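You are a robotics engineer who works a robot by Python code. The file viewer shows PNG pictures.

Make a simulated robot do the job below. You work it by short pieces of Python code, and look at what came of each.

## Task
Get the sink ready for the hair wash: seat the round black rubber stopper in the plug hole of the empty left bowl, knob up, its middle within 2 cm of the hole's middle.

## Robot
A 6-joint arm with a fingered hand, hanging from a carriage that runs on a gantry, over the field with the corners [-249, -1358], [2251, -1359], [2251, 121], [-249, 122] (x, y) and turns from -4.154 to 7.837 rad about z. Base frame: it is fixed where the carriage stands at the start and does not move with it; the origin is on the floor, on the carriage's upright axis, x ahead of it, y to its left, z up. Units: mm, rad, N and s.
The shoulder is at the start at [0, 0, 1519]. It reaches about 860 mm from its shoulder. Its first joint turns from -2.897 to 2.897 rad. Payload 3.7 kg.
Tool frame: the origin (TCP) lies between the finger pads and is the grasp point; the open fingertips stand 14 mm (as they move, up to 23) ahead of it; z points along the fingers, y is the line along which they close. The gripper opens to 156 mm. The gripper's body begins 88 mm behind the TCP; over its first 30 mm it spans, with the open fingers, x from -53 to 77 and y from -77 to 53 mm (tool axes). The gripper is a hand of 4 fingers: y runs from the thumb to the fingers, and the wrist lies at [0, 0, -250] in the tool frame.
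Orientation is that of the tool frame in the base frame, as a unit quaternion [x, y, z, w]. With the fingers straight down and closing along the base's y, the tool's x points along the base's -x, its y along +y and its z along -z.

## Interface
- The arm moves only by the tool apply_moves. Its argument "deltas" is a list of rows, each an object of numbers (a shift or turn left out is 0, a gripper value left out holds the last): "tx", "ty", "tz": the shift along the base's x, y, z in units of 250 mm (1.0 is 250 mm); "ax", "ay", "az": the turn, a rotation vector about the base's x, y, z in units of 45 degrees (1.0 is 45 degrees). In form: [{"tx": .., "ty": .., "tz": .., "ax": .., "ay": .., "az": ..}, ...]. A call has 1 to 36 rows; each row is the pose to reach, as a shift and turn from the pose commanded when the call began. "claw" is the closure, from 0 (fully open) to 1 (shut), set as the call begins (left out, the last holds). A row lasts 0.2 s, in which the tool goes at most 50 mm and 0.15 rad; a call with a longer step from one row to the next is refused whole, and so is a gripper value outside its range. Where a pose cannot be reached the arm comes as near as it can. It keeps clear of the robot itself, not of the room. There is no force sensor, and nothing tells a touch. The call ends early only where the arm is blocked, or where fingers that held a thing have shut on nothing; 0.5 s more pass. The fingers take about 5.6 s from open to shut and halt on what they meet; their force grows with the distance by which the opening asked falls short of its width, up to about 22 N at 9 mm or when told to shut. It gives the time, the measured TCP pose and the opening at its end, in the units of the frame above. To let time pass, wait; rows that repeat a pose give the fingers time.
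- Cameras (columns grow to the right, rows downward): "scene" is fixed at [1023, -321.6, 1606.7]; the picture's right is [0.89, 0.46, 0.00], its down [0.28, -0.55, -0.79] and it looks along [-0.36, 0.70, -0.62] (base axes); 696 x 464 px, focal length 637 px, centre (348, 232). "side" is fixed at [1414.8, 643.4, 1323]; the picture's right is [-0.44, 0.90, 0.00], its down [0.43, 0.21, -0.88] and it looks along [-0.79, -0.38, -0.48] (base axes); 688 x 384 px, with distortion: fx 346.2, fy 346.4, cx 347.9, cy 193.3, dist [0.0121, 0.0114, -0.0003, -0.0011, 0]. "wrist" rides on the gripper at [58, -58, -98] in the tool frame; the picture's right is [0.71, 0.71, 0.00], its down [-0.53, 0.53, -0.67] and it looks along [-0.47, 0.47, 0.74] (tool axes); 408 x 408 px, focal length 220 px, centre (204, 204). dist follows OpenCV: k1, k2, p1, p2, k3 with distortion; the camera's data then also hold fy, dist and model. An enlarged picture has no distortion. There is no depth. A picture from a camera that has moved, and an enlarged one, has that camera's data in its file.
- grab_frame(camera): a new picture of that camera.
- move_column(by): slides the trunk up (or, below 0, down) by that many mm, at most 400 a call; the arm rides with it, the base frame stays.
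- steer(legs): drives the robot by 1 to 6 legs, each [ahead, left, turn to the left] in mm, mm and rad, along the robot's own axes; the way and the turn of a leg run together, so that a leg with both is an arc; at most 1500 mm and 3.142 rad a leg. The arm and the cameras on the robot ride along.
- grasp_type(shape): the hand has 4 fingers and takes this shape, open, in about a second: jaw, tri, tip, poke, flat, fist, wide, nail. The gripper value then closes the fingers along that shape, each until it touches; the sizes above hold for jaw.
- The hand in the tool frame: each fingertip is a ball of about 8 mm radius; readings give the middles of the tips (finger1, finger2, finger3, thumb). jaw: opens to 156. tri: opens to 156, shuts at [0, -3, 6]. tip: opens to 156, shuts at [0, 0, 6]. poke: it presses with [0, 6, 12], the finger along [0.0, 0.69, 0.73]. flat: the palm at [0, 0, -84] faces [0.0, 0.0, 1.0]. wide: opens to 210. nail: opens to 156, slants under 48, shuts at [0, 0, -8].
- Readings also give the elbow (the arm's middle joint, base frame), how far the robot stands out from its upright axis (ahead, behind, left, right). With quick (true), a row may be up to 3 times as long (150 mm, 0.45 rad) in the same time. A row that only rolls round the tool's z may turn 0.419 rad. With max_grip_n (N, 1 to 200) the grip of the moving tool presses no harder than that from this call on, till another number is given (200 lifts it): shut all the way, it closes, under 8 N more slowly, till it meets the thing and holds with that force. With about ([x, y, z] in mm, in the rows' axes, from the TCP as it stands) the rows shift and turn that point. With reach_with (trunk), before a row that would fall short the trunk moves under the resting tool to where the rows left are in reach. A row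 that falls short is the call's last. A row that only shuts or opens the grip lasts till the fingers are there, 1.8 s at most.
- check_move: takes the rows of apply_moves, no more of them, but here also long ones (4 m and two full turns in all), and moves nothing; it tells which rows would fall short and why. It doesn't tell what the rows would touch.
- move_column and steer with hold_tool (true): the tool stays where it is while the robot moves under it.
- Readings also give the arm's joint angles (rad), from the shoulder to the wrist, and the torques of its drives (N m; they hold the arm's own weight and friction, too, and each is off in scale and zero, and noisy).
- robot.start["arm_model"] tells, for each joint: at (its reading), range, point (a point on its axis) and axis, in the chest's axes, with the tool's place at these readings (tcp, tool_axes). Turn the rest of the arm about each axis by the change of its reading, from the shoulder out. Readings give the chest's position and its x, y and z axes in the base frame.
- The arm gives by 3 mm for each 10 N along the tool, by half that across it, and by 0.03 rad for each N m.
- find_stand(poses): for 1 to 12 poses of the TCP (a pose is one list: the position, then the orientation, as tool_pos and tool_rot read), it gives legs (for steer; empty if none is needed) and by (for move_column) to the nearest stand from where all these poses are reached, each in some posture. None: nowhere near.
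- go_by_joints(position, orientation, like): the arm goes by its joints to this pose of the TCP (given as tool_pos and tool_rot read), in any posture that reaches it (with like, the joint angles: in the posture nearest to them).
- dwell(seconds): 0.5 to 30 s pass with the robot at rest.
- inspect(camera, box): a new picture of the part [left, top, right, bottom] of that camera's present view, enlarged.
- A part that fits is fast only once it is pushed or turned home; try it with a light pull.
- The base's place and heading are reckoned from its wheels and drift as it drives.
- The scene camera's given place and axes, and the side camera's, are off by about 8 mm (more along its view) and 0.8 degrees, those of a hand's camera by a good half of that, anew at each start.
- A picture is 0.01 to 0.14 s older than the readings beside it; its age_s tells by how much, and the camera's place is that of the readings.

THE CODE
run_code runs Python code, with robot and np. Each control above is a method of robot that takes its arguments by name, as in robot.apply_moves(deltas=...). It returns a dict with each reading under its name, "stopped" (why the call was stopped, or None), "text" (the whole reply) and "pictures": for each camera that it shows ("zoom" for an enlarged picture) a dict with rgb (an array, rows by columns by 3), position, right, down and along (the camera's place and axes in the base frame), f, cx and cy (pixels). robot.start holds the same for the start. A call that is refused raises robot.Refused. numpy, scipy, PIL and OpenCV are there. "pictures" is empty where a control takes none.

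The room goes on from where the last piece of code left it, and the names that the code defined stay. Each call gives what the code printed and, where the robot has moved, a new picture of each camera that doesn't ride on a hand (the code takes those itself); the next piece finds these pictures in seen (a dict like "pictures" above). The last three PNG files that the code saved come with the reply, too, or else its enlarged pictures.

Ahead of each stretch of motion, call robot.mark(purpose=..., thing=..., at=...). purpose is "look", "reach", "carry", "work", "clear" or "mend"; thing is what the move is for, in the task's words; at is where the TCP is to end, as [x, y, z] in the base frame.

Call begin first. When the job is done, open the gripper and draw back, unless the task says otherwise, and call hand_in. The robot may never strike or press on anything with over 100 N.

Request:
begin()

```text
The code runs in /workdir/runs/start0.
time_s: 0.0
tool_pos: [501.8, 72.0, 1114.9]
tool_rot: [0.0, 1.0, 0.0, -0.001]
finger_gap: 156.0
shape: jaw
fingertips: [[86.6, 0.2, 5.8], [0.1, 85.7, 6.1], [-85.9, -0.2, 6.5], [0.0, -85.4, 6.7]]
joint angles: [-0.143, 0.723, 0.0, 1.274, 0.0, -1.997, -1.428]
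joint torques: [1.06, 16.0, 0.01, 5.92, 0.01, -0.08, 0.04]
elbow: [245.6, 34.9, 1289.1]
trunk travel left (down, up): [-666.0, 13.0]
robot x, y, heading: [1.7, -2.5, 0.0]
stands out: [597.0, 94.0, 167.0, 94.0]
chest position: [-0.2, -1.2, 1519.8]
chest axes: [[1.0, 0.0, 0.0], [0.0, 1.0, 0.0], [0.0, 0.0, 1.0]]
at 0 s; pictures: scene, side
```

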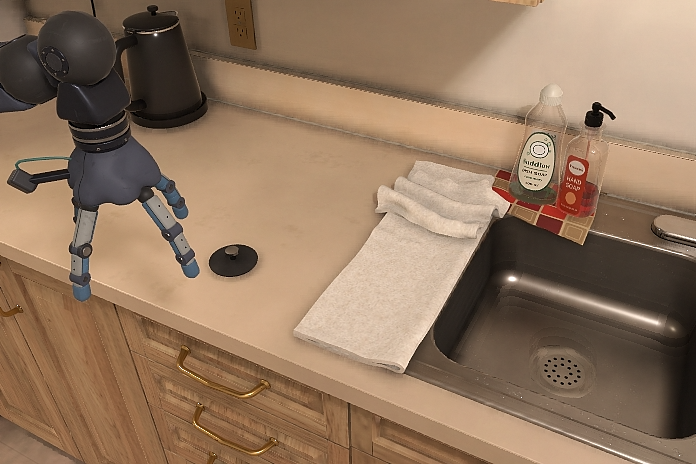

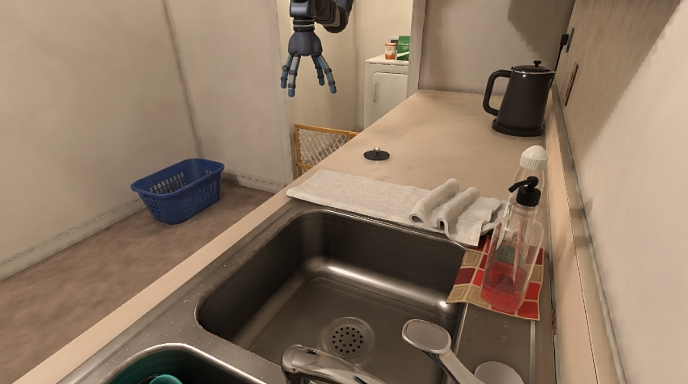

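```python
import numpy as np, json
from PIL import Image
print({k:v for k,v in robot.start.items() if k not in('pictures','text')})
for k,p in robot.start['pictures'].items():
    print(k,{a:b for a,b in p.items() if a!='rgb'})
z1=robot.inspect(camera='scene',box=[193,225,273,295])
z2=robot.inspect(camera='side',box=[350,135,402,175])
z3=robot.inspect(camera='scene',box=[513,325,613,415])
for z in (z1,z2,z3):
    p=z['pictures']['zoom'];print(p['rgb'].shape,{a:b for a,b in p.items() if a!='rgb'})
```

```text
{'stopped': None, 'time_s': 0.0, 'tool_pos': [501.8, 72.0, 1114.9], 'tool_rot': [0.0, 1.0, 0.0, -0.001], 'finger_gap': 156.0, 'shape': 'jaw', 'fingertips': [[86.6, 0.2, 5.8], [0.1, 85.7, 6.1], [-85.9, -0.2, 6.5], [0.0, -85.4, 6.7]], 'joint angles': [-0.143, 0.723, 0.0, 1.274, 0.0, -1.997, -1.428], 'joint torques': [1.06, 16.0, 0.01, 5.92, 0.01, -0.08, 0.04], 'elbow': [245.6, 34.9, 1289.1], 'trunk travel left (down, up)': [-666.0, 13.0], 'robot x, y, heading': [1.7, -2.5, 0.0], 'stands out': [597.0, 94.0, 167.0, 94.0], 'chest position': [-0.2, -1.2, 1519.8], 'chest axes': [[1.0, 0.0, 0.0], [0.0, 1.0, 0.0], [0.0, 0.0, 1.0]], 'arm_model': {'at': [-0.14312, 0.72169, 0.0, 1.27426, -0.00017, -1.99596, -1.42768], 'range': [[-2.86234, 2.86234], [-1.15192, 2.16421], [0.0, 0.0], [0.03491, 2.56563], [-1.46608, 1.46608], [-2.00713, 2.00713], [-3.00197, 3.00197]], 'point': [[0.0, 0.0, 98.4], [0.0, 0.0, 0.0], [66.6, 9.6, -76.4], [248.0, 35.7, -231.6], [435.9, 62.8, -184.2], [501.8, 72.3, -154.0], [501.8, 72.3, -224.0]], 'axis': [[0.0, 0.0, -1.0], [0.1425, -0.9898, 0.0], [0.0, 0.0, 0.0], [0.1425, -0.9898, 0.0], [0.4083, 0.0588, -0.9109], [0.1426, -0.9898, 0.0], [0.0001, 0.0, -1.0]], 'slides': [False, False, False, False, False, False, False], 'tcp': [501.9, 72.3, -404.3], 'tool_axes':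 [[-1.0, -0.0001, -0.0001], [-0.0001, 1.0, 0.0], [0.0001, 0.0, -1.0]]}}
scene {'position': array([1023. , -321.6, 1606.7]), 'right': array([0.8897, 0.4565, 0.    ]), 'down': array([ 0.2816, -0.5488, -0.7871]), 'along': array([-0.3593,  0.7003, -0.6168]), 'f': 637.4, 'cx': 348.0, 'cy': 232.0, 'age_s': 0.085}
wrist {'position': array([ 443.7,   15.4, 1212.2]), 'right': array([-0.7068,  0.7074, -0.0008]), 'down': array([0.5257, 0.5258, 0.6688]), 'along': array([ 0.4735,  0.4722, -0.7435]), 'f': 220.5, 'cx': 204.0, 'cy': 204.0, 'age_s': 0.025}
side {'position': array([1414.8,  643.4, 1323. ]), 'right': array([-0.4362,  0.8999,  0.    ]), 'down': array([ 0.4279,  0.2074, -0.8797]), 'along': array([-0.7916, -0.3837, -0.4755]), 'f': 346.2, 'cx': 347.9, 'cy': 193.3, 'fy': 346.4, 'dist': array([ 0.0121,  0.0114, -0.0003, -0.0011,  0.    ]), 'model': 'radial', 'age_s': 0.103}
(464, 696, 3) {'position': array([1023. , -321.6, 1606.7]), 'right': array([0.8897, 0.4565, 0.    ]), 'down': array([ 0.2816, -0.5488, -0.7871]), 'along': array([-0.3593,  0.7003, -0.6168]), 'f': 4225.1, 'cx': 1110.3, 'cy': 46.4, 'age_s': 0.085}
(382, 688, 3) {'position': array([1414.8,  643.4, 1323. ]), 'right': array([-0.4362,  0.8999,  0.    ]), 'down': array([ 0.4279,  0.2074, -0.8797]), 'along': array([-0.7916, -0.3837, -0.4755]), 'f': 3311.7, 'cx': 75.0, 'cy': 557.1, 'age_s': 0.103}
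(464, 696, 3) {'position': array([1023. , -321.6, 1606.7]), 'right': array([0.8897, 0.4565, 0.    ]), 'down': array([ 0.2816, -0.5488, -0.7871]), 'along': array([-0.3593,  0.7003, -0.6168]), 'f': 3286.2, 'cx': -760.4, 'cy': -479.5, 'age_s': 0.085}
at 0 s; pictures: 002_zoom.png, 003_zoom.png, 004_zoom.png
```

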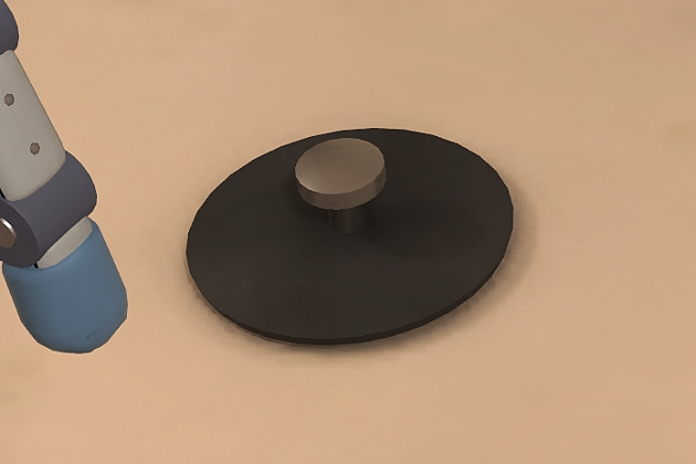

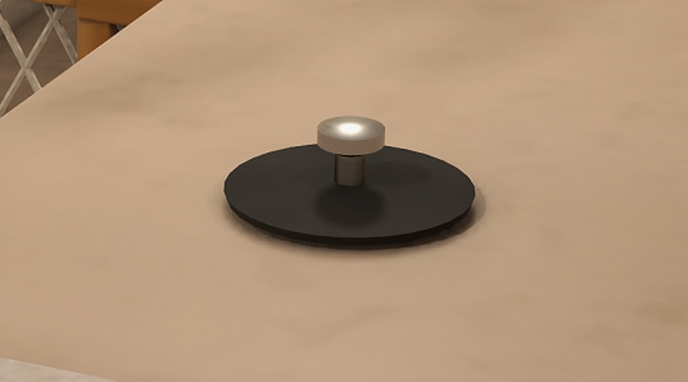

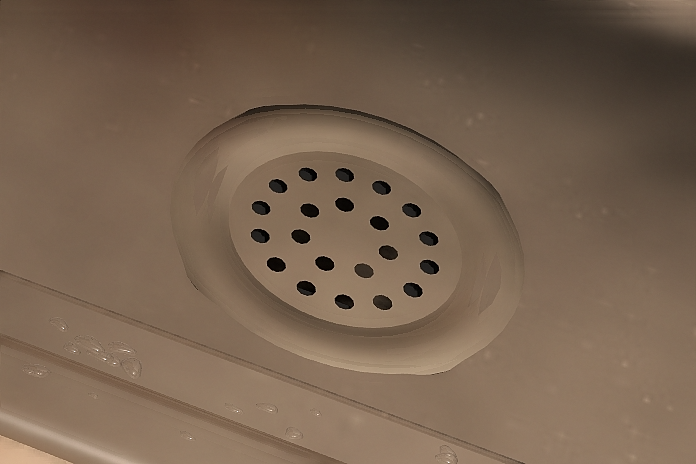

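```python
z4=robot.inspect(camera='side',box=[310,310,390,370])
w0=robot.grab_frame(camera='wrist')
Image.fromarray(w0['pictures']['wrist']['rgb']).resize((816,816),Image.LANCZOS).save('w0.png')
Image.fromarray(z4['pictures']['zoom']['rgb']).save('z4.png')
def P(z): 
    d=z['pictures'];return d['zoom'] if 'zoom' in d else list(d.values())[0]
def ray(p,u,v):
    d=p['along']+p['right']*(u-p['cx'])/p['f']+p['down']*(v-p['cy'])/p.get('fy',p['f'])
    return np.array(p['position'],float),d/np.linalg.norm(d)
def tri(rs):
    A=np.zeros((3,3));b=np.zeros(3)
    for o,d in rs:
        M=np.eye(3)-np.outer(d,d);A+=M;b+=M@o
    x=np.linalg.solve(A,b)
    return x,[np.linalg.norm(np.cross(x-o,d)) for o,d in rs]
def proj(p,x):
    r=np.array(x)-p['position'];z=r@p['along']
    return np.array([p['cx']+p['f']*(r@p['right'])/z,p['cy']+p.get('fy',p['f'])*(r@p['down'])/z])
def atz(p,u,v,z):
    o,d=ray(p,u,v);return o+d*(z-o[2])/d[2]
print(tri([ray(P(z1),340,166),ray(P(z2),351,128)]))
print(tri([ray(P(z1),350,233),ray(P(z2),349.5,190)]))
print({a:b for a,b in P(z4).items() if a!='rgb'})
```

```text
(array([496.33600347, 295.56591318, 948.8539484 ]), [np.float64(1.7759234146075762), np.float64(1.7759234146074545)])
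(array([496.24737009, 295.72045075, 927.6934659 ]), [np.float64(1.4434341850383674), np.float64(1.4434341850382237)])
{'position': array([1414.8,  643.4, 1323. ]), 'right': array([-0.4362,  0.8999,  0.    ]), 'down': array([ 0.4279,  0.2074, -0.8797]), 'along': array([-0.7916, -0.3837, -0.4755]), 'f': 2222.8, 'cx': 330.0, 'cy': -748.0, 'age_s': 0.103}
at 0 s; pictures: w0.png, z4.png
```

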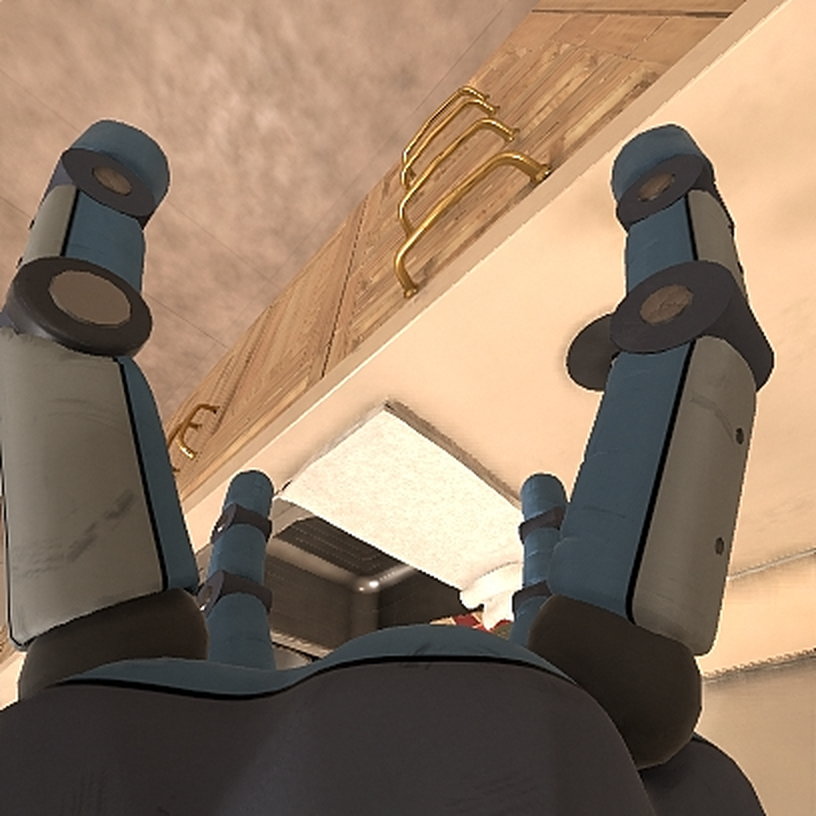

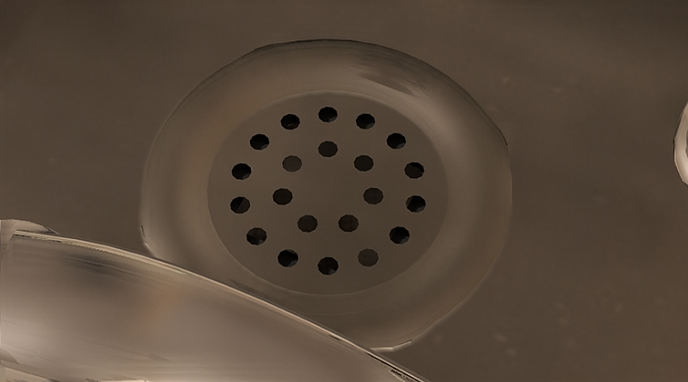

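```python
dr,_=tri([ray(P(z3),344.5,237.5),ray(P(z4),328,188)]);print(dr,_)
K=np.array([496.3,295.6,948.9])
for z,w,wk in((z1,329,91),(z2,251,68)):
    p=P(z);d=(K-p['position'])@p['along'];print(w*(d+12)/p['f'],wk*d/p['f'])
p=P(z3);d=(dr-p['position'])@p['along'];print('drain',[ (atz(p,u,v,dr[2])-dr).round(1) for u,v in((172,210),(524,270),(230,215),(462,260),(310,106),(400,374))])
p=P(z4);print('drain',[ (atz(p,u,v,dr[2])-dr).round(1) for u,v in((140,210),(512,190),(208,190),(448,190),(328,40))])
S=robot.start['pictures']['scene'];D=robot.start['pictures']['side']
a=robot.inspect(camera='scene',box=[50,180,220,310])
b=robot.inspect(camera='side',box=[270,55,350,105])
import cv2
def tips(r):
    from scipy.spatial.transform import Rotation as R
    return np.array(r['tool_pos'])+R.from_quat(r['tool_rot']).apply(np.array(r['fingertips']))
for n,z in(('a',a),('b',b)):
    p=P(z);im=p['rgb'].copy()
    for t in tips(robot.start):
        uv=proj(p,t);rad=8*p['f']/((t-p['position'])@p['along'])
        cv2.circle(im,tuple(int(round(x)) for x in uv),int(rad),(255,0,0),1);print(n,uv.round(1),rad)
    Image.fromarray(im).save(n+'.png')
Image.fromarray(S['rgb']).resize((1392,928),Image.LANCZOS).save('S.png')
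```

```text
[1022.96850056  451.38200457  777.89805995] [np.float64(1.7389351729824332), np.float64(1.7389351729822404)]
80.92036609547704 22.1237734988521
79.613317181508 21.322148950689982
drain [array([-50.6, -15.5,   0. ]), array([54.8, 11.3,  0. ]), array([-33.5,  -9. ,  -0. ]), array([36.6,  6.4,  0. ]), array([-21.1,  49.4,   0. ]), array([ 28.3, -47.4,   0. ])]
drain [array([ 28.3, -44.8,   0. ]), array([-24.5,  48.8,   0. ]), array([ 13.9, -30.5,   0. ]), array([-16.4,  32.1,   0. ]), array([-50.9, -23.3,   0. ])]
a [ 82.8 197.7] 22.72323139214893
a [436.7 136.4] 21.92693500787459
a [469.1 351.3] 24.616851465926928
a [ 73.9 430.4] 25.61403334782152
b [447.1 202.4] 19.089840175693407
b [531.4 261.7] 20.997894399215074
b [215.7 286.3] 21.747412604867392
b [158.1 224.3] 19.71375128977423
at 0 s; pictures: a.png, b.png, S.png
```

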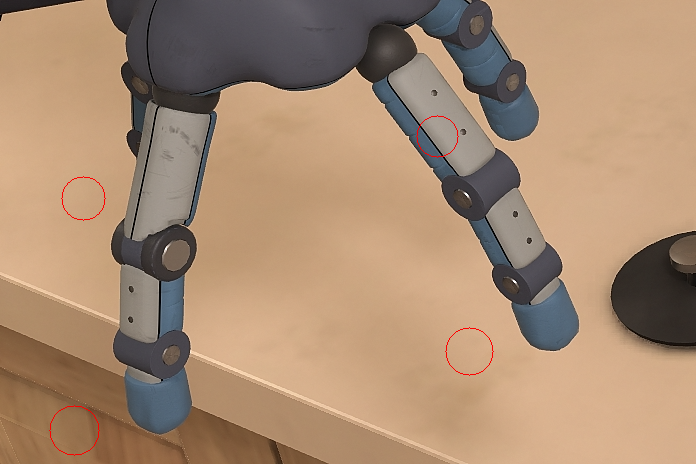

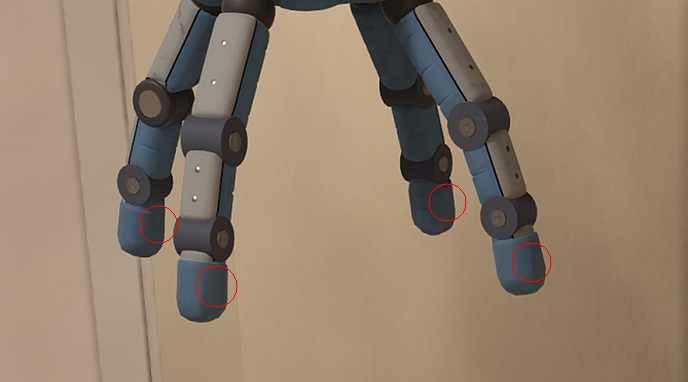

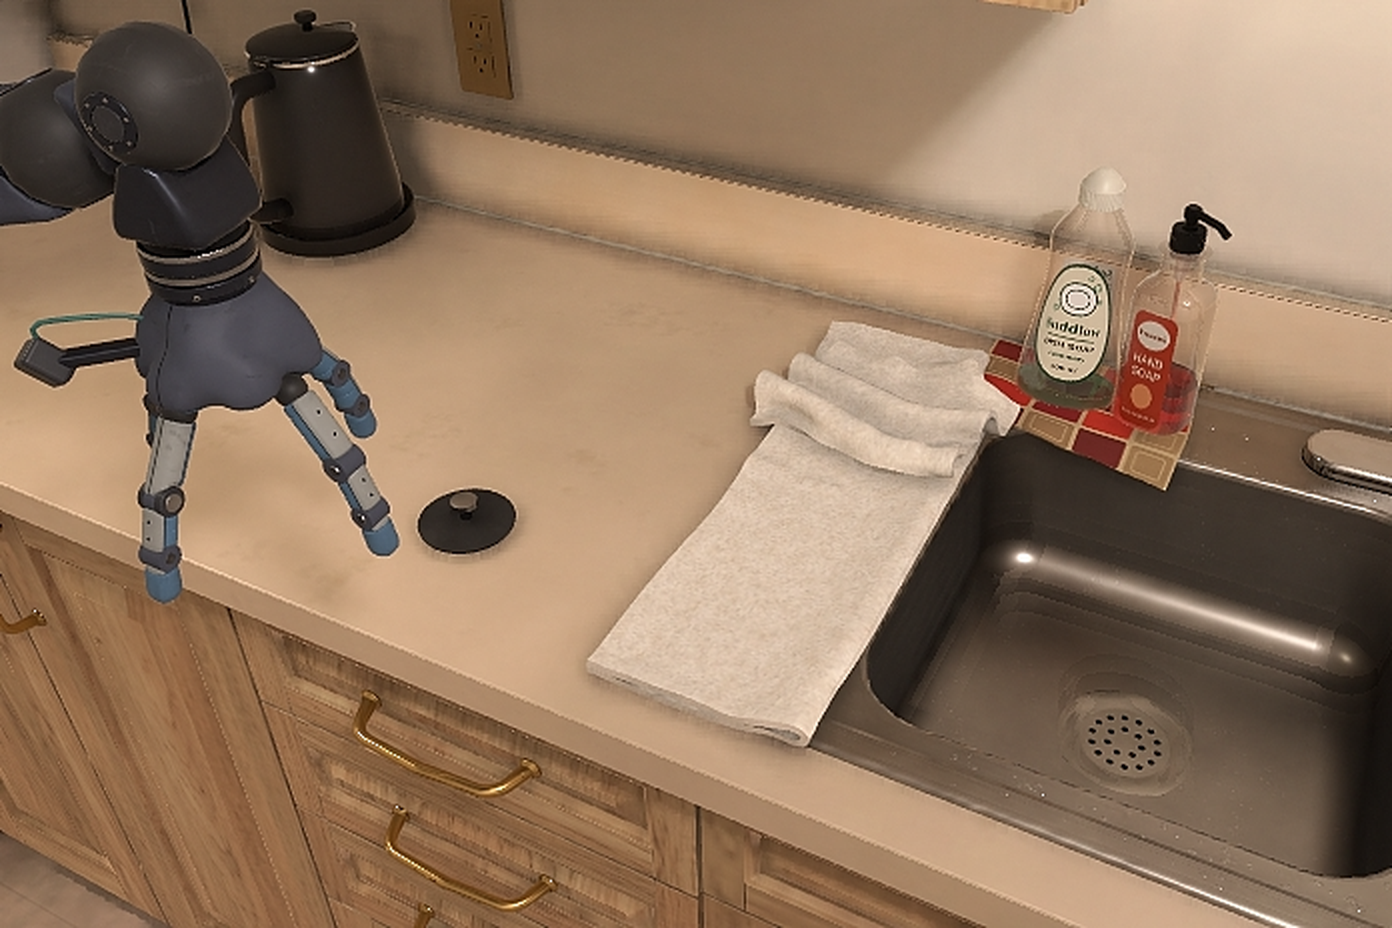

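```python
w1=robot.inspect(camera='wrist',box=[100,150,320,310])
w2=robot.inspect(camera='wrist',box=[180,30,300,160])
p=P(w1);im=p['rgb'].copy();print(im.shape)
for t in tips(robot.start):
    uv=proj(p,t);rad=8*p['f']/((t-p['position'])@p['along'])
    cv2.circle(im,tuple(int(round(x)) for x in uv),int(rad),(255,0,0),1);print(uv.round(1),rad)
Image.fromarray(im).resize((816,816),Image.LANCZOS).save('w1.png')
s2=robot.inspect(camera='scene',box=[280,290,430,390])
d2=robot.inspect(camera='side',box=[270,155,370,211])
Image.fromarray(P(s2)['rgb']).save('s2.png');Image.fromarray(P(d2)['rgb']).save('d2.png')
```

```text
(408, 408, 3)
[467.9 -89.8] 36.417519268695656
[335.4 242. ] 19.075488757565633
[ 46.1 240.9] 19.010780910151535
[-82.1 -87. ] 35.86593173135674
at 0 s; pictures: w1.png, s2.png, d2.png
```

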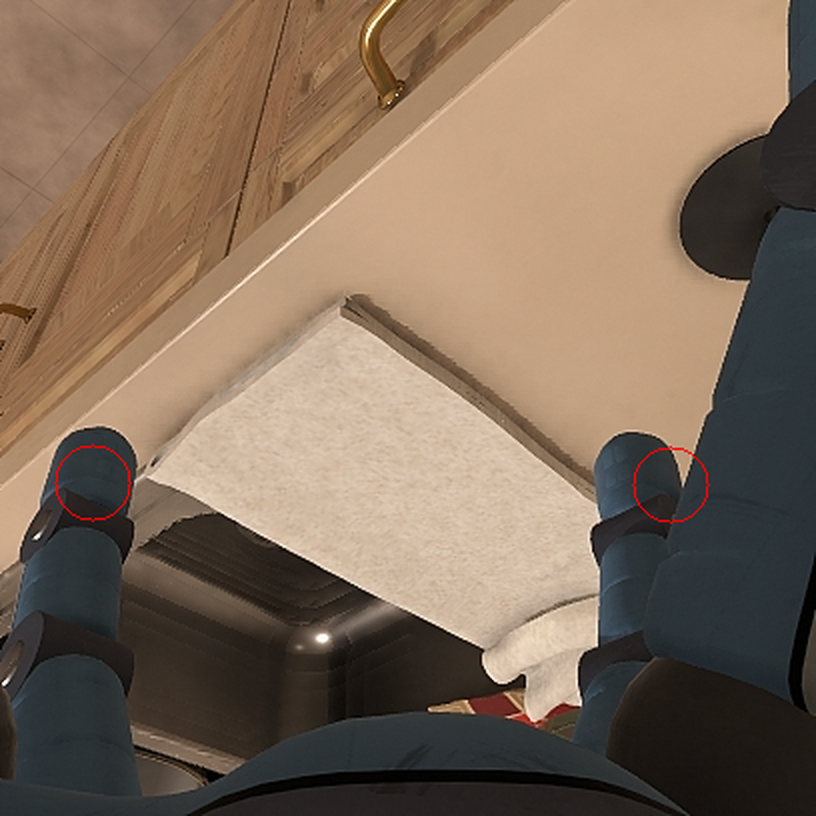

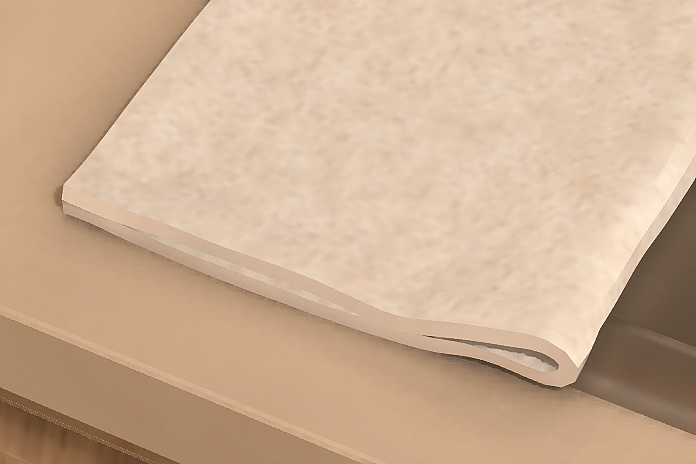

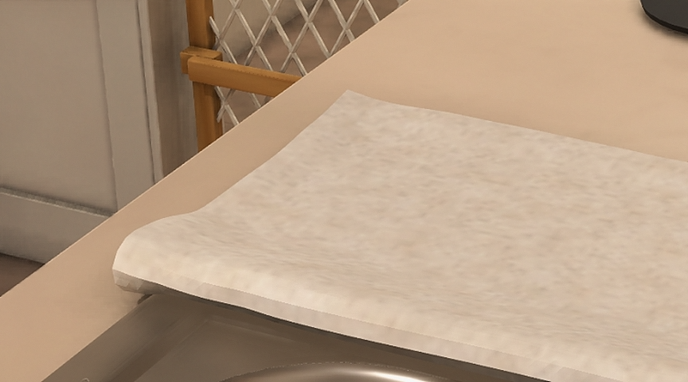

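```python
s3=robot.inspect(camera='scene',box=[480,75,640,255])
d3=robot.inspect(camera='side',box=[430,140,570,330])
s4=robot.inspect(camera='scene',box=[120,0,190,46])
d4=robot.inspect(camera='side',box=[510,50,565,80])
a4=np.vstack([P(s4)['rgb'][:,:688],P(d4)['rgb']])
Image.fromarray(P(s3)['rgb']).resize((1392,928),Image.LANCZOS).save('s3.png');Image.fromarray(P(d3)['rgb']).resize((1376,764),Image.LANCZOS).save('d3.png');Image.fromarray(a4).save('a4.png')
print(P(d3)['rgb'].shape,P(d4)['rgb'].shape)
```

```text
(382, 688, 3) (382, 688, 3)
at 0 s; pictures: s3.png, d3.png, a4.png
```

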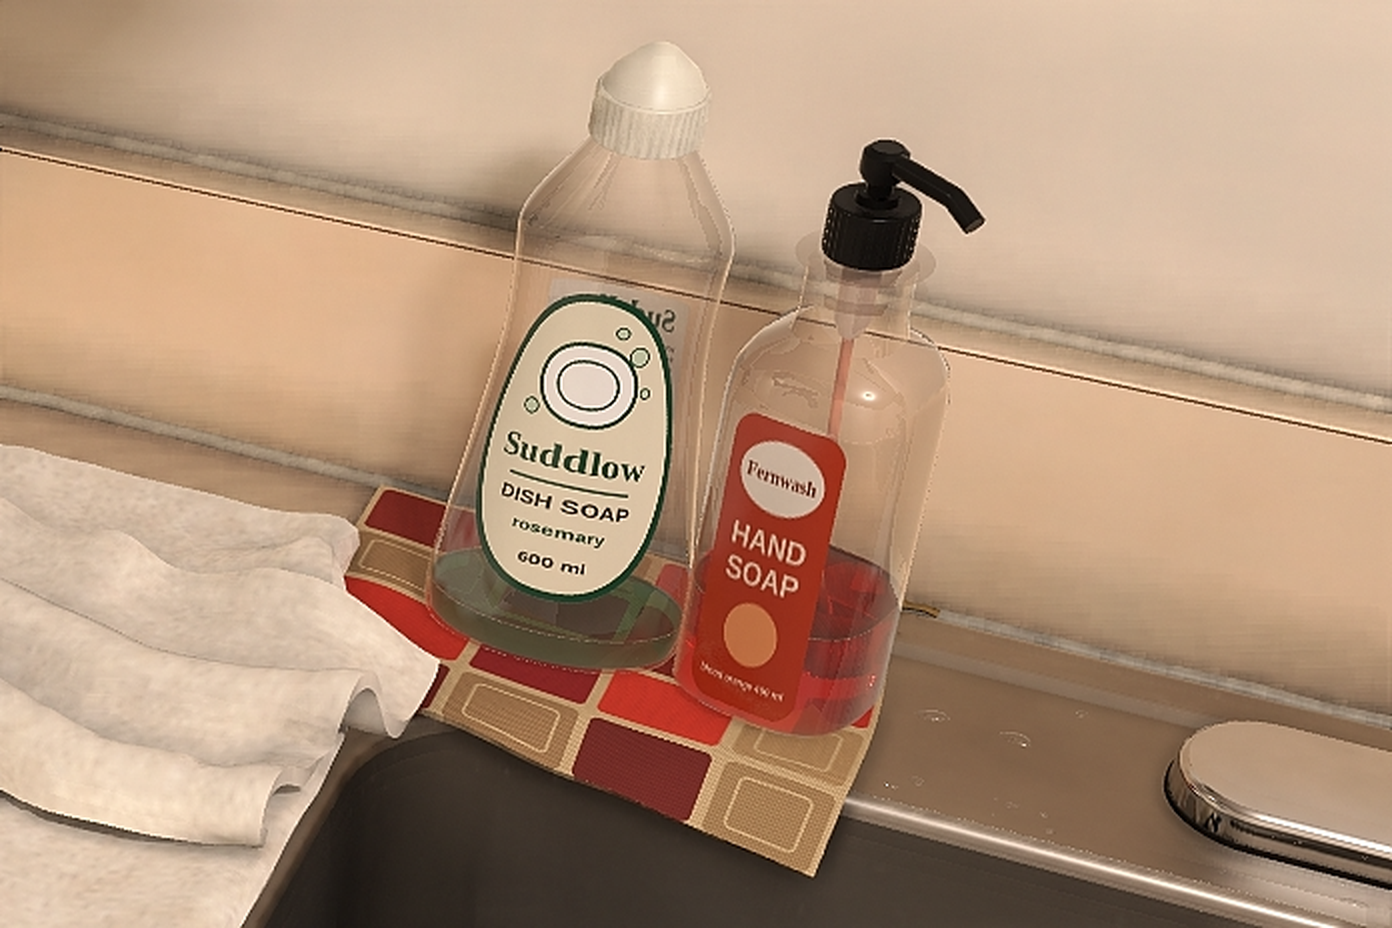

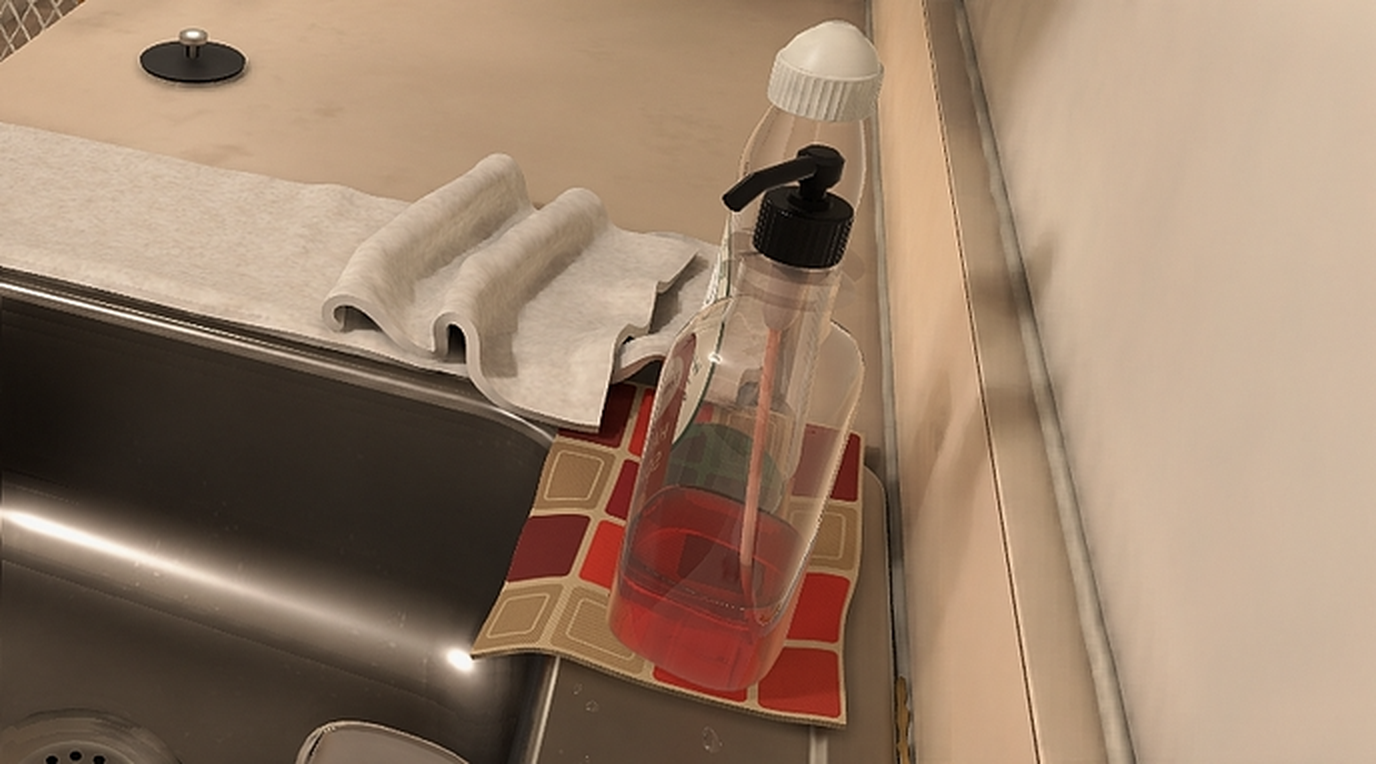

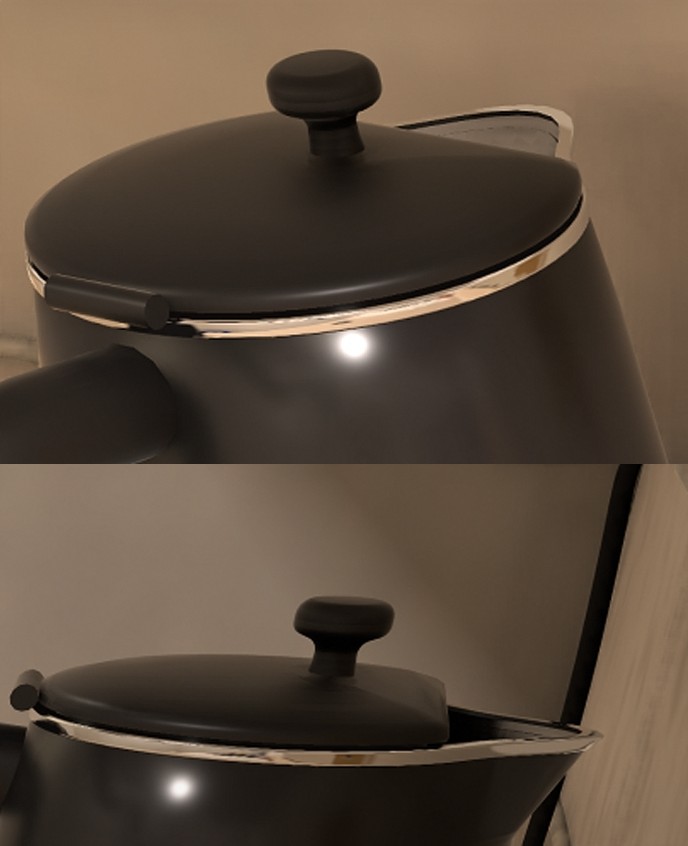

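```python
from scipy.optimize import least_squares
from scipy.spatial.transform import Rotation as R
def corr(p,x):
    B=np.array([p['right'],p['down'],p['along']]).T
    q=dict(p);B2=B@R.from_rotvec(x[3:6]).as_matrix()
    q['position']=p['position']+B@x[:3];q['right'],q['down'],q['along']=B2.T
    return q
T0=tips(robot.start)
known={'f1':T0[0],'f2':T0[1],'f3':T0[2],'th':T0[3]}
W0=w0['pictures']['wrist']
obs=[('scene',P(a),'th',160,408,3),('scene',P(a),'f3',553,326,3),('scene',P(a),'f2',515,119,3),
('side',P(b),'f1',432,216,3),('side',P(b),'f2',521,274,3),('side',P(b),'f3',202,300,3),('side',P(b),'th',141,238,3),
('wrist',P(w1),'f2',637/2,470/2,3),('wrist',P(w1),'f3',95/2,465/2,3),('wrist',W0,'th',122/2,160/2,4),('wrist',W0,'f1',660/2,163/2,4),
('scene',P(z1),'knob',340,166,2),('side',P(z2),'knob',351,128,2),
('scene',P(z1),'disc',350,233,3),('side',P(z2),'disc',349.5,190,3),
('scene',P(z3),'drain',344.5,237.5,2),('side',P(z4),'drain',328,186,2),
('scene',P(s2),'tow',63,186,2),('side',P(d2),'tow',349,90,2),('wrist',P(w1),'tow',340/2,314/2,1),
('scene',P(s3),'mat',815/2,875/2,2),('side',P(d3),'mat',471/2,654/2,1.5),
('scene',P(s3),'noz',974/2,226/2,2),('side',P(d3),'noz',730/2,204/2,1.5),
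('scene',P(s3),'cap',663/2,46/2,3),('side',P(d3),'cap',835/2,24/2,2),
('scene',P(s4),'ket',324,83,4),('side',P(d4),'ket',345,618-464,4),
]
cams=['scene','side','wrist']
def solve(obs,known,extra=None):
    names=sorted({o[2] for o in obs if o[2] not in known})
    x0=np.zeros(18).tolist()
    for n in names: x0+=tri([ray(o[1],o[3],o[4]) for o in obs if o[2]==n])[0].tolist()
    sig=np.array([8,8,14,.014,.014,.014]*2+[4.5,4.5,8,.008,.008,.008])
    def res(x):
        r=list(x[:18]/sig);pts=dict(known);pts.update({n:x[18+3*i:21+3*i] for i,n in enumerate(names)})
        for c,p,n,u,v,s in obs:
            i=cams.index(c);r+=list((proj(corr(p,x[6*i:6*i+6]),pts[n])-[u,v])/s)
        if extra: r+=list(extra(x,pts))
        return np.array(r)
    s=least_squares(res,x0,x_scale='jac');C=np.linalg.inv(s.jac.T@s.jac);sd=np.sqrt(np.diag(C))
    cal={c:s.x[6*i:6*i+6] for i,c in enumerate(cams)}
    pts={n:s.x[18+3*i:21+3*i] for i,n in enumerate(names)}
    for c in cams: print(c,cal[c][:3].round(1),np.degrees(cal[c][3:]).round(2))
    for i,n in enumerate(names): print(n,pts[n].round(1),sd[18+3*i:21+3*i].round(1))
    print('res',s.fun.round(1))
    return cal,pts
cal,pts=solve(obs,known)
```

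```text
scene [-9.  12.6 -0.5] [ 0.23 -1.22  0.65]
side [ 1.  -4.9 12.2] [0.14 0.   0.56]
wrist [ 3.2  1.4 -9.4] [-0.04  0.08 -0.07]
cap [ 855.6  678.3 1141.4] [3.6 4.2 3.2]
disc [463.3 283.4 917.8] [1.8 1.8 1.8]
drain [994.5 437.2 758.8] [3.5 3.3 3.2]
ket [   6.   677.  1149.4] [5.3 3.9 3.9]
knob [463.8 283.5 939.4] [1.6 1.6 1.6]
mat [966.5 600.8 899.7] [3.6 3.9 3.4]
noz [ 960.4  654.7 1112.9] [3.5 4.2 3.2]
tow [640.9 186.2 927.2] [1.3 1.3 1.4]
res [-1.1  1.6 -0.   0.3 -1.5  0.8  0.1 -0.6  0.9  0.2  0.   0.7  0.7  0.3
 -1.2 -0.1  0.2 -0.2  1.1  0.  -0.8  0.5 -0.6 -0.2  0.8 -0.7 -0.4 -0.3
 -0.6  0.4  0.4  0.3  0.5 -0.3 -0.6  0.1  0.3  0.4  0.2 -0.1  0.   0.
  0.  -0.  -0.  -0.1 -0.1  0.1  0.1  0.1  0.1 -0.1 -0.  -0.1 -0.1  0.1
  0.  -0.  -0.1 -0.2 -0.1  0.1  0.   0.1  0.  -0.1  0.   0.2  0.1 -0.1
  0.  -0.2 -0.1  0.2]
at 0 s; pictures: none, as the robot has not moved
```

```python
def C(p,c): return corr(p,cal[c])
K=pts['knob'];DR=pts['drain']
def circ(im,p,c,r,col):
    t=np.linspace(0,2*np.pi,80)
    uv=np.array([proj(p,np.array(c)+[r*np.cos(x),r*np.sin(x),0]) for x in t])
    cv2.polylines(im,[np.round(uv*8).astype(np.int32)],True,col,1,cv2.LINE_AA,3)
ims=[]
for z,c in((z1,'scene'),(z2,'side'),(w1,'wrist')):
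    p=C(P(z),c);im=p['rgb'].copy()
    circ(im,p,K,11.2,(255,0,0));circ(im,p,K-[0,0,6],11.2,(255,255,0));circ(im,p,[K[0],K[1],917.8],41,(0,255,0));circ(im,p,[K[0],K[1],921],4.5,(0,255,255))
    ims.append(np.pad(im,((0,0),(0,696-im.shape[1]),(0,0))))
Image.fromarray(np.vstack(ims)).save('o.png')
Sc=C(S,'scene');Dc=C(D,'side')
print('rim',[atz(Sc,u,v,915).round() for u,v in((434,335),(497,220),(590,232),(696,255),(460,362),(670,438))])
print('rim side',[atz(Dc,u,v,915).round() for u,v in((197,312),(310,208),(465,305),(455,345),(280,365))])
print('counter edge',[atz(Sc,u,v,913).round() for u,v in((0,243),(300,357),(560,455),(210,100),(490,170))])
o,d=ray(Sc,540,5)
for y in(400,450,500,600,700,760): print('cab',(o+d*(y-o[1])/d[1]).round())
for zz in(1000,1050,1100,1150): print('spout',atz(Dc,290,350,zz).round(),'lever',atz(Dc,415,322,zz).round())
def rows_to(cur,tgts): return [dict(zip(('tx','ty','tz'),((np.array(t,float)-cur)/250).tolist())) for t in tgts]
cur=np.array(robot.start['tool_pos'])
print(robot.check_move(deltas=rows_to(cur,[[464,283,1030],[464,283,1000],[464,283,980],[464,283,960],[464,283,938]]))['text'])
q=[0,1,0,0]
print(robot.find_stand(poses=[[464,283,938]+q,[464,283,1020]+q]))
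print(robot.find_stand(poses=[[994,437,785]+q,[994,437,1000]+q]))
print(robot.find_stand(poses=[[464,283,938]+q,[464,283,1000]+q,[994,437,785]+q,[994,437,1000]+q]))
```

```text
rim [array([820., 278., 915.]), array([818., 584., 915.]), array([971., 621., 915.]), array([1137.,  634.,  915.]), array([871., 247., 915.]), array([1139.,  248.,  915.])]
rim side [array([1162.,  265.,  915.]), array([823., 260., 915.]), array([975., 630., 915.]), array([1055.,  630.,  915.]), array([1181.,  431.,  915.])]
counter edge [array([ 64., 144., 913.]), array([668., 157., 913.]), array([1026.,  166.,  913.]), array([ 55., 752., 913.]), array([755., 741., 913.])]
cab [ 870.  400. 1356.]
cab [ 860.  450. 1339.]
cab [ 850.  500. 1323.]
cab [ 829.  600. 1290.]
cab [ 809.  700. 1257.]
cab [ 797.  760. 1237.]
spout [1208.  474. 1000.] lever [1115.  584. 1000.]
spout [1239.  500. 1050.] lever [1160.  593. 1050.]
spout [1269.  525. 1100.] lever [1205.  601. 1100.]
spout [1299.  551. 1150.] lever [1249.  610. 1150.]
would fall short: row 3, 4, 5 (row 3: the arm is stretched; short by 9.0 mm and 0.0 rad; the last pose is in reach with the trunk moved by -200.0 mm; with reach_with the robot looks for a place from which the rows are in reach)
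fingertips at the last pose, as now bent (base frame): [[378.0, 283.0, 932.0], [464.0, 369.0, 932.0], [550.0, 283.0, 932.0], [464.0, 197.0, 932.0]]
{'stopped': None, 'text': 'legs: [[150.0, 118.4, 0.0]]\nby: 0.0', 'legs': [[150.0, 118.4, 0.0]], 'by': 0.0, 'pictures': {}}
{'stopped': None, 'text': 'legs: None\nby: None', 'legs': None, 'by': None, 'pictures': {}}
{'stopped': None, 'text': 'legs: None\nby: None', 'legs': None, 'by': None, 'pictures': {}}
at 0 s; pictures: scene, side, o.png
```

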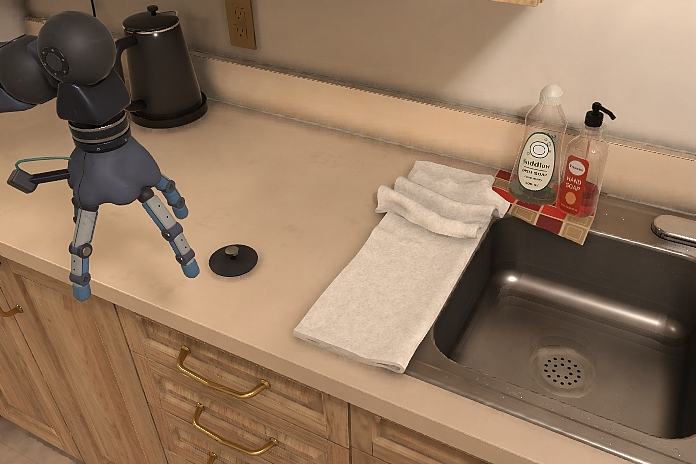

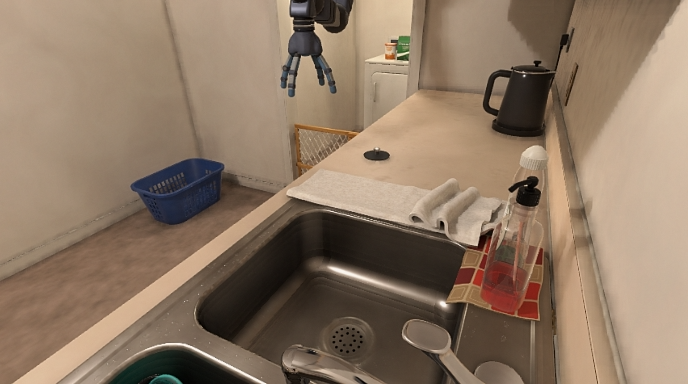

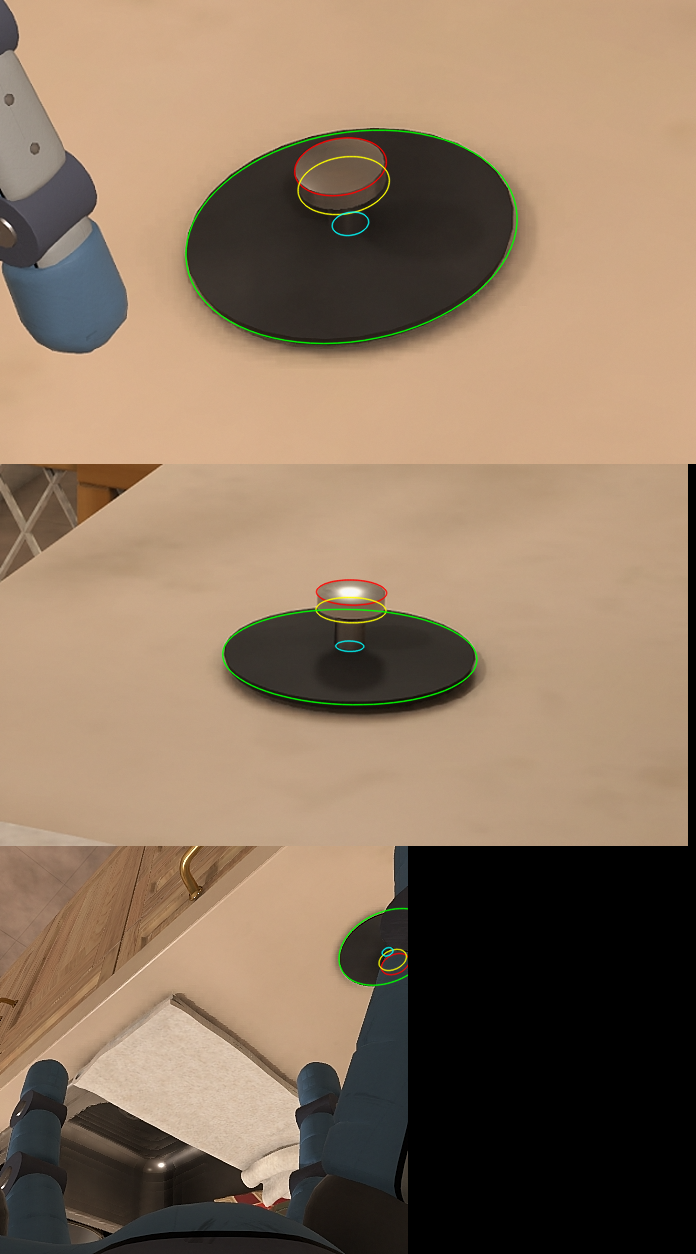

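```python
M=robot.start['arm_model'];at=np.array(M['at']);rng=np.array(M['range'])
def fk(q):
    Rm=np.eye(3);t=np.zeros(3);ps=[]
    for i in range(7):
        p=np.array(M['point'][i]);ax=np.array(M['axis'][i]);ps.append(Rm@p+t)
        if np.linalg.norm(ax)<.5: continue
        Ri=R.from_rotvec(ax/np.linalg.norm(ax)*(q[i]-at[i])).as_matrix()
        t=t+Rm@(p-Ri@p);Rm=Rm@Ri
    return Rm@np.array(M['tcp'])+t,Rm@np.array(M['tool_axes']).T,ps
idx=[0,1,3,4,5,6]
def ik(pos,chest,head=0,yaw=0):
    H=R.from_euler('z',head).as_matrix();p=H.T@(np.array(pos)-chest);Rt=H.T@R.from_euler('z',yaw).as_matrix()@np.diag([-1,1,-1])
    def f(x):
        q=at.copy();q[idx]=x;a_,b_,_=fk(q);return np.r_[a_-p,300*R.from_matrix(b_@Rt.T).as_rotvec()]
    s=least_squares(f,at[idx],bounds=(rng[idx,0],rng[idx,1]));q=at.copy();q[idx]=s.x
    return q.round(2),round(float(np.linalg.norm(s.fun)),1),(H@fk(q)[2][3]+chest).round()
for ch,ps in (([40,105,1519],[[464,283,938],[464,283,1020]]),([100,105,1519],[[464,283,938],[464,283,1020],[464,340,1020]]),([0,0,1420],[[464,283,938],[464,283,1020]]),
   ([630,105,1519],[[994,437,1000]]),([630,105,1350],[[994,437,860],[994,437,780]]),([680,105,1400],[[994,437,900],[994,437,780]]),([560,105,1280],[[994,437,860],[994,437,780]])):
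    for p in ps: print(ch,p,ik(p,np.array(ch,float)))
```

```text
[40, 105, 1519] [464, 283, 938] (array([-0.4 ,  0.51,  0.  ,  0.99,  0.  , -1.51, -1.17]), 0.0, array([ 222.,  181., 1240.]))
[40, 105, 1519] [464, 283, 1020] (array([-0.4 ,  0.5 ,  0.  ,  1.32, -0.  , -1.82, -1.17]), 0.0, array([ 219.,  180., 1238.]))
[100, 105, 1519] [464, 283, 938] (array([-0.45,  0.31,  0.  ,  1.32, -0.  , -1.63, -1.12]), 0.0, array([ 224.,  166., 1207.]))
[100, 105, 1519] [464, 283, 1020] (array([-0.45,  0.33,  0.  ,  1.6 , -0.  , -1.93, -1.12]), 0.0, array([ 229.,  168., 1210.]))
[100, 105, 1519] [464, 340, 1020] (array([-0.57,  0.42,  0.  ,  1.46, -0.  , -1.88, -1.  ]), 0.0, array([ 242.,  197., 1223.]))
[0, 0, 1420] [464, 283, 938] (array([-0.55,  0.85,  0.  ,  0.73, -0.  , -1.58, -1.02]), 0.0, array([ 237.,  144., 1222.]))
[0, 0, 1420] [464, 283, 1020] (array([-0.55,  0.86,  0.  ,  1.02, -0.  , -1.87, -1.02]), 0.0, array([ 239.,  146., 1224.]))
[630, 105, 1519] [994, 437, 1000] (array([-0.74,  0.62,  0.  ,  1.04, -0.  , -1.66, -0.83]), 0.0, array([ 796.,  257., 1262.]))
[630, 105, 1350] [994, 437, 860] (array([-0.74,  0.62,  0.  ,  1.15, -0.  , -1.76, -0.83]), 0.0, array([ 796.,  257., 1094.]))
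[630, 105, 1350] [994, 437, 780] (array([-0.74,  0.65,  0.  ,  0.78,  0.  , -1.43, -0.83]), 0.0, array([ 803.,  263., 1102.]))
[680, 105, 1400] [994, 437, 900] (array([-0.81,  0.49,  0.  ,  1.33, -0.  , -1.83, -0.76]), 0.0, array([ 811.,  244., 1117.]))
[680, 105, 1400] [994, 437, 780] (array([-0.81,  0.55,  0.  ,  0.77,  0.  , -1.32, -0.76]), 0.0, array([ 823.,  256., 1130.]))
[560, 105, 1280] [994, 437, 860] (array([-0.65,  0.86,  0.  ,  0.94, -0.  , -1.8 , -0.92]), 0.0, array([ 782.,  275., 1085.]))
[560, 105, 1280] [994, 437, 780] (array([-0.65,  0.89,  0.  ,  0.57,  0.  , -1.46, -0.92]), 0.0, array([ 787.,  279., 1094.]))
at 0 s; pictures: none, as the robot has not moved
```

```python
def show(r): print({k:r[k] for k in r if k not in('pictures','text','chest axes','arm_model')})
robot.mark(purpose='reach',thing='round black rubber stopper',at=[463.8,283.5,975])
r=robot.move_column(by=-100);show(r)
assert not r['stopped']
cur=np.array(r['tool_pos']);tg=np.array([K[0],K[1],975.])
def ease(n): 
    t=np.arange(1,n+1)/n;return t*t*(3-2*t)
path=[np.r_[cur[:2]+(tg-cur)[:2]*s,cur[2]+(tg[2]-cur[2])*s**2] for s in ease(14)]
r=robot.apply_moves(deltas=rows_to(cur,path),claw=0.7);show(r)
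r1=r
h1=robot.inspect(camera='scene',box=[180,200,280,290])
h2=robot.inspect(camera='side',box=[345,120,410,170])
h3=robot.inspect(camera='wrist',box=[104,70,304,270])
def overlay(z,c,r,name,extra=None,sc=1):
    p=C(P(z),c);im=p['rgb'].copy()
    for t in tips(r):
        uv=proj(p,t);rad=8*p['f']/((t-p['position'])@p['along'])
        cv2.circle(im,tuple(int(round(x)) for x in uv),int(rad),(255,0,0),1)
    if extra: extra(im,p)
    Image.fromarray(im).resize((im.shape[1]*sc,im.shape[0]*sc),Image.LANCZOS).save(name)
def ex(im,p): circ(im,p,K,11,(255,255,0));circ(im,p,[K[0],K[1],917.8],40.5,(0,255,0))
overlay(h1,'scene',r,'h1.png',ex);overlay(h2,'side',r,'h2.png',ex);overlay(h3,'wrist',r,'h3.png',ex,2)
```

```text
{'stopped': None, 'time_s': 1.8, 'tool_pos': [501.7, 72.8, 1015.5], 'tool_rot': [0.0, 1.0, 0.0, -0.001], 'finger_gap': 156.0, 'shape': 'jaw', 'fingertips': [[86.6, 0.2, 5.8], [0.1, 85.7, 6.1], [-85.9, -0.2, 6.5], [0.0, -85.4, 6.7]], 'joint angles': [-0.143, 0.723, 0.0, 1.276, 0.0, -1.997, -1.428], 'joint torques': [0.77, 15.57, 0.39, 5.87, -0.07, 0.08, 0.12], 'elbow': [249.1, 35.7, 1189.6], 'trunk travel left (down, up)': [-566.0, 113.0], 'robot x, y, heading': [1.7, -2.5, 0.0], 'stands out': [597.0, 94.0, 167.0, 94.0], 'chest position': [0.1, -0.3, 1419.1]}
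{'stopped': None, 'time_s': 5.0, 'tool_pos': [464.1, 282.3, 974.3], 'tool_rot': [0.0, 1.0, 0.0, -0.001], 'finger_gap': 46.1, 'shape': 'jaw', 'fingertips': [[30.4, -0.5, 5.6], [0.2, 31.2, 6.6], [-30.9, -0.6, 5.6], [-0.1, -31.7, 5.5]], 'joint angles': [-0.546, 0.838, 0.0, 0.888, -0.002, -1.726, -1.023], 'joint torques': [0.8, 17.4, -0.18, 6.6, 0.17, -0.13, 0.1], 'elbow': [236.3, 143.6, 1219.2], "joints allow a turn about the tool's z of": [4.014, -1.92], 'trunk travel left (down, up)': [-566.0, 113.0], 'robot x, y, heading': [1.7, -2.5, 0.0], 'stands out': [535.0, 94.0, 353.0, 94.0], 'chest position': [0.1, -0.3, 1419.1]}
at 5 s; pictures: scene, side, h1.png, h2.png, h3.png
```

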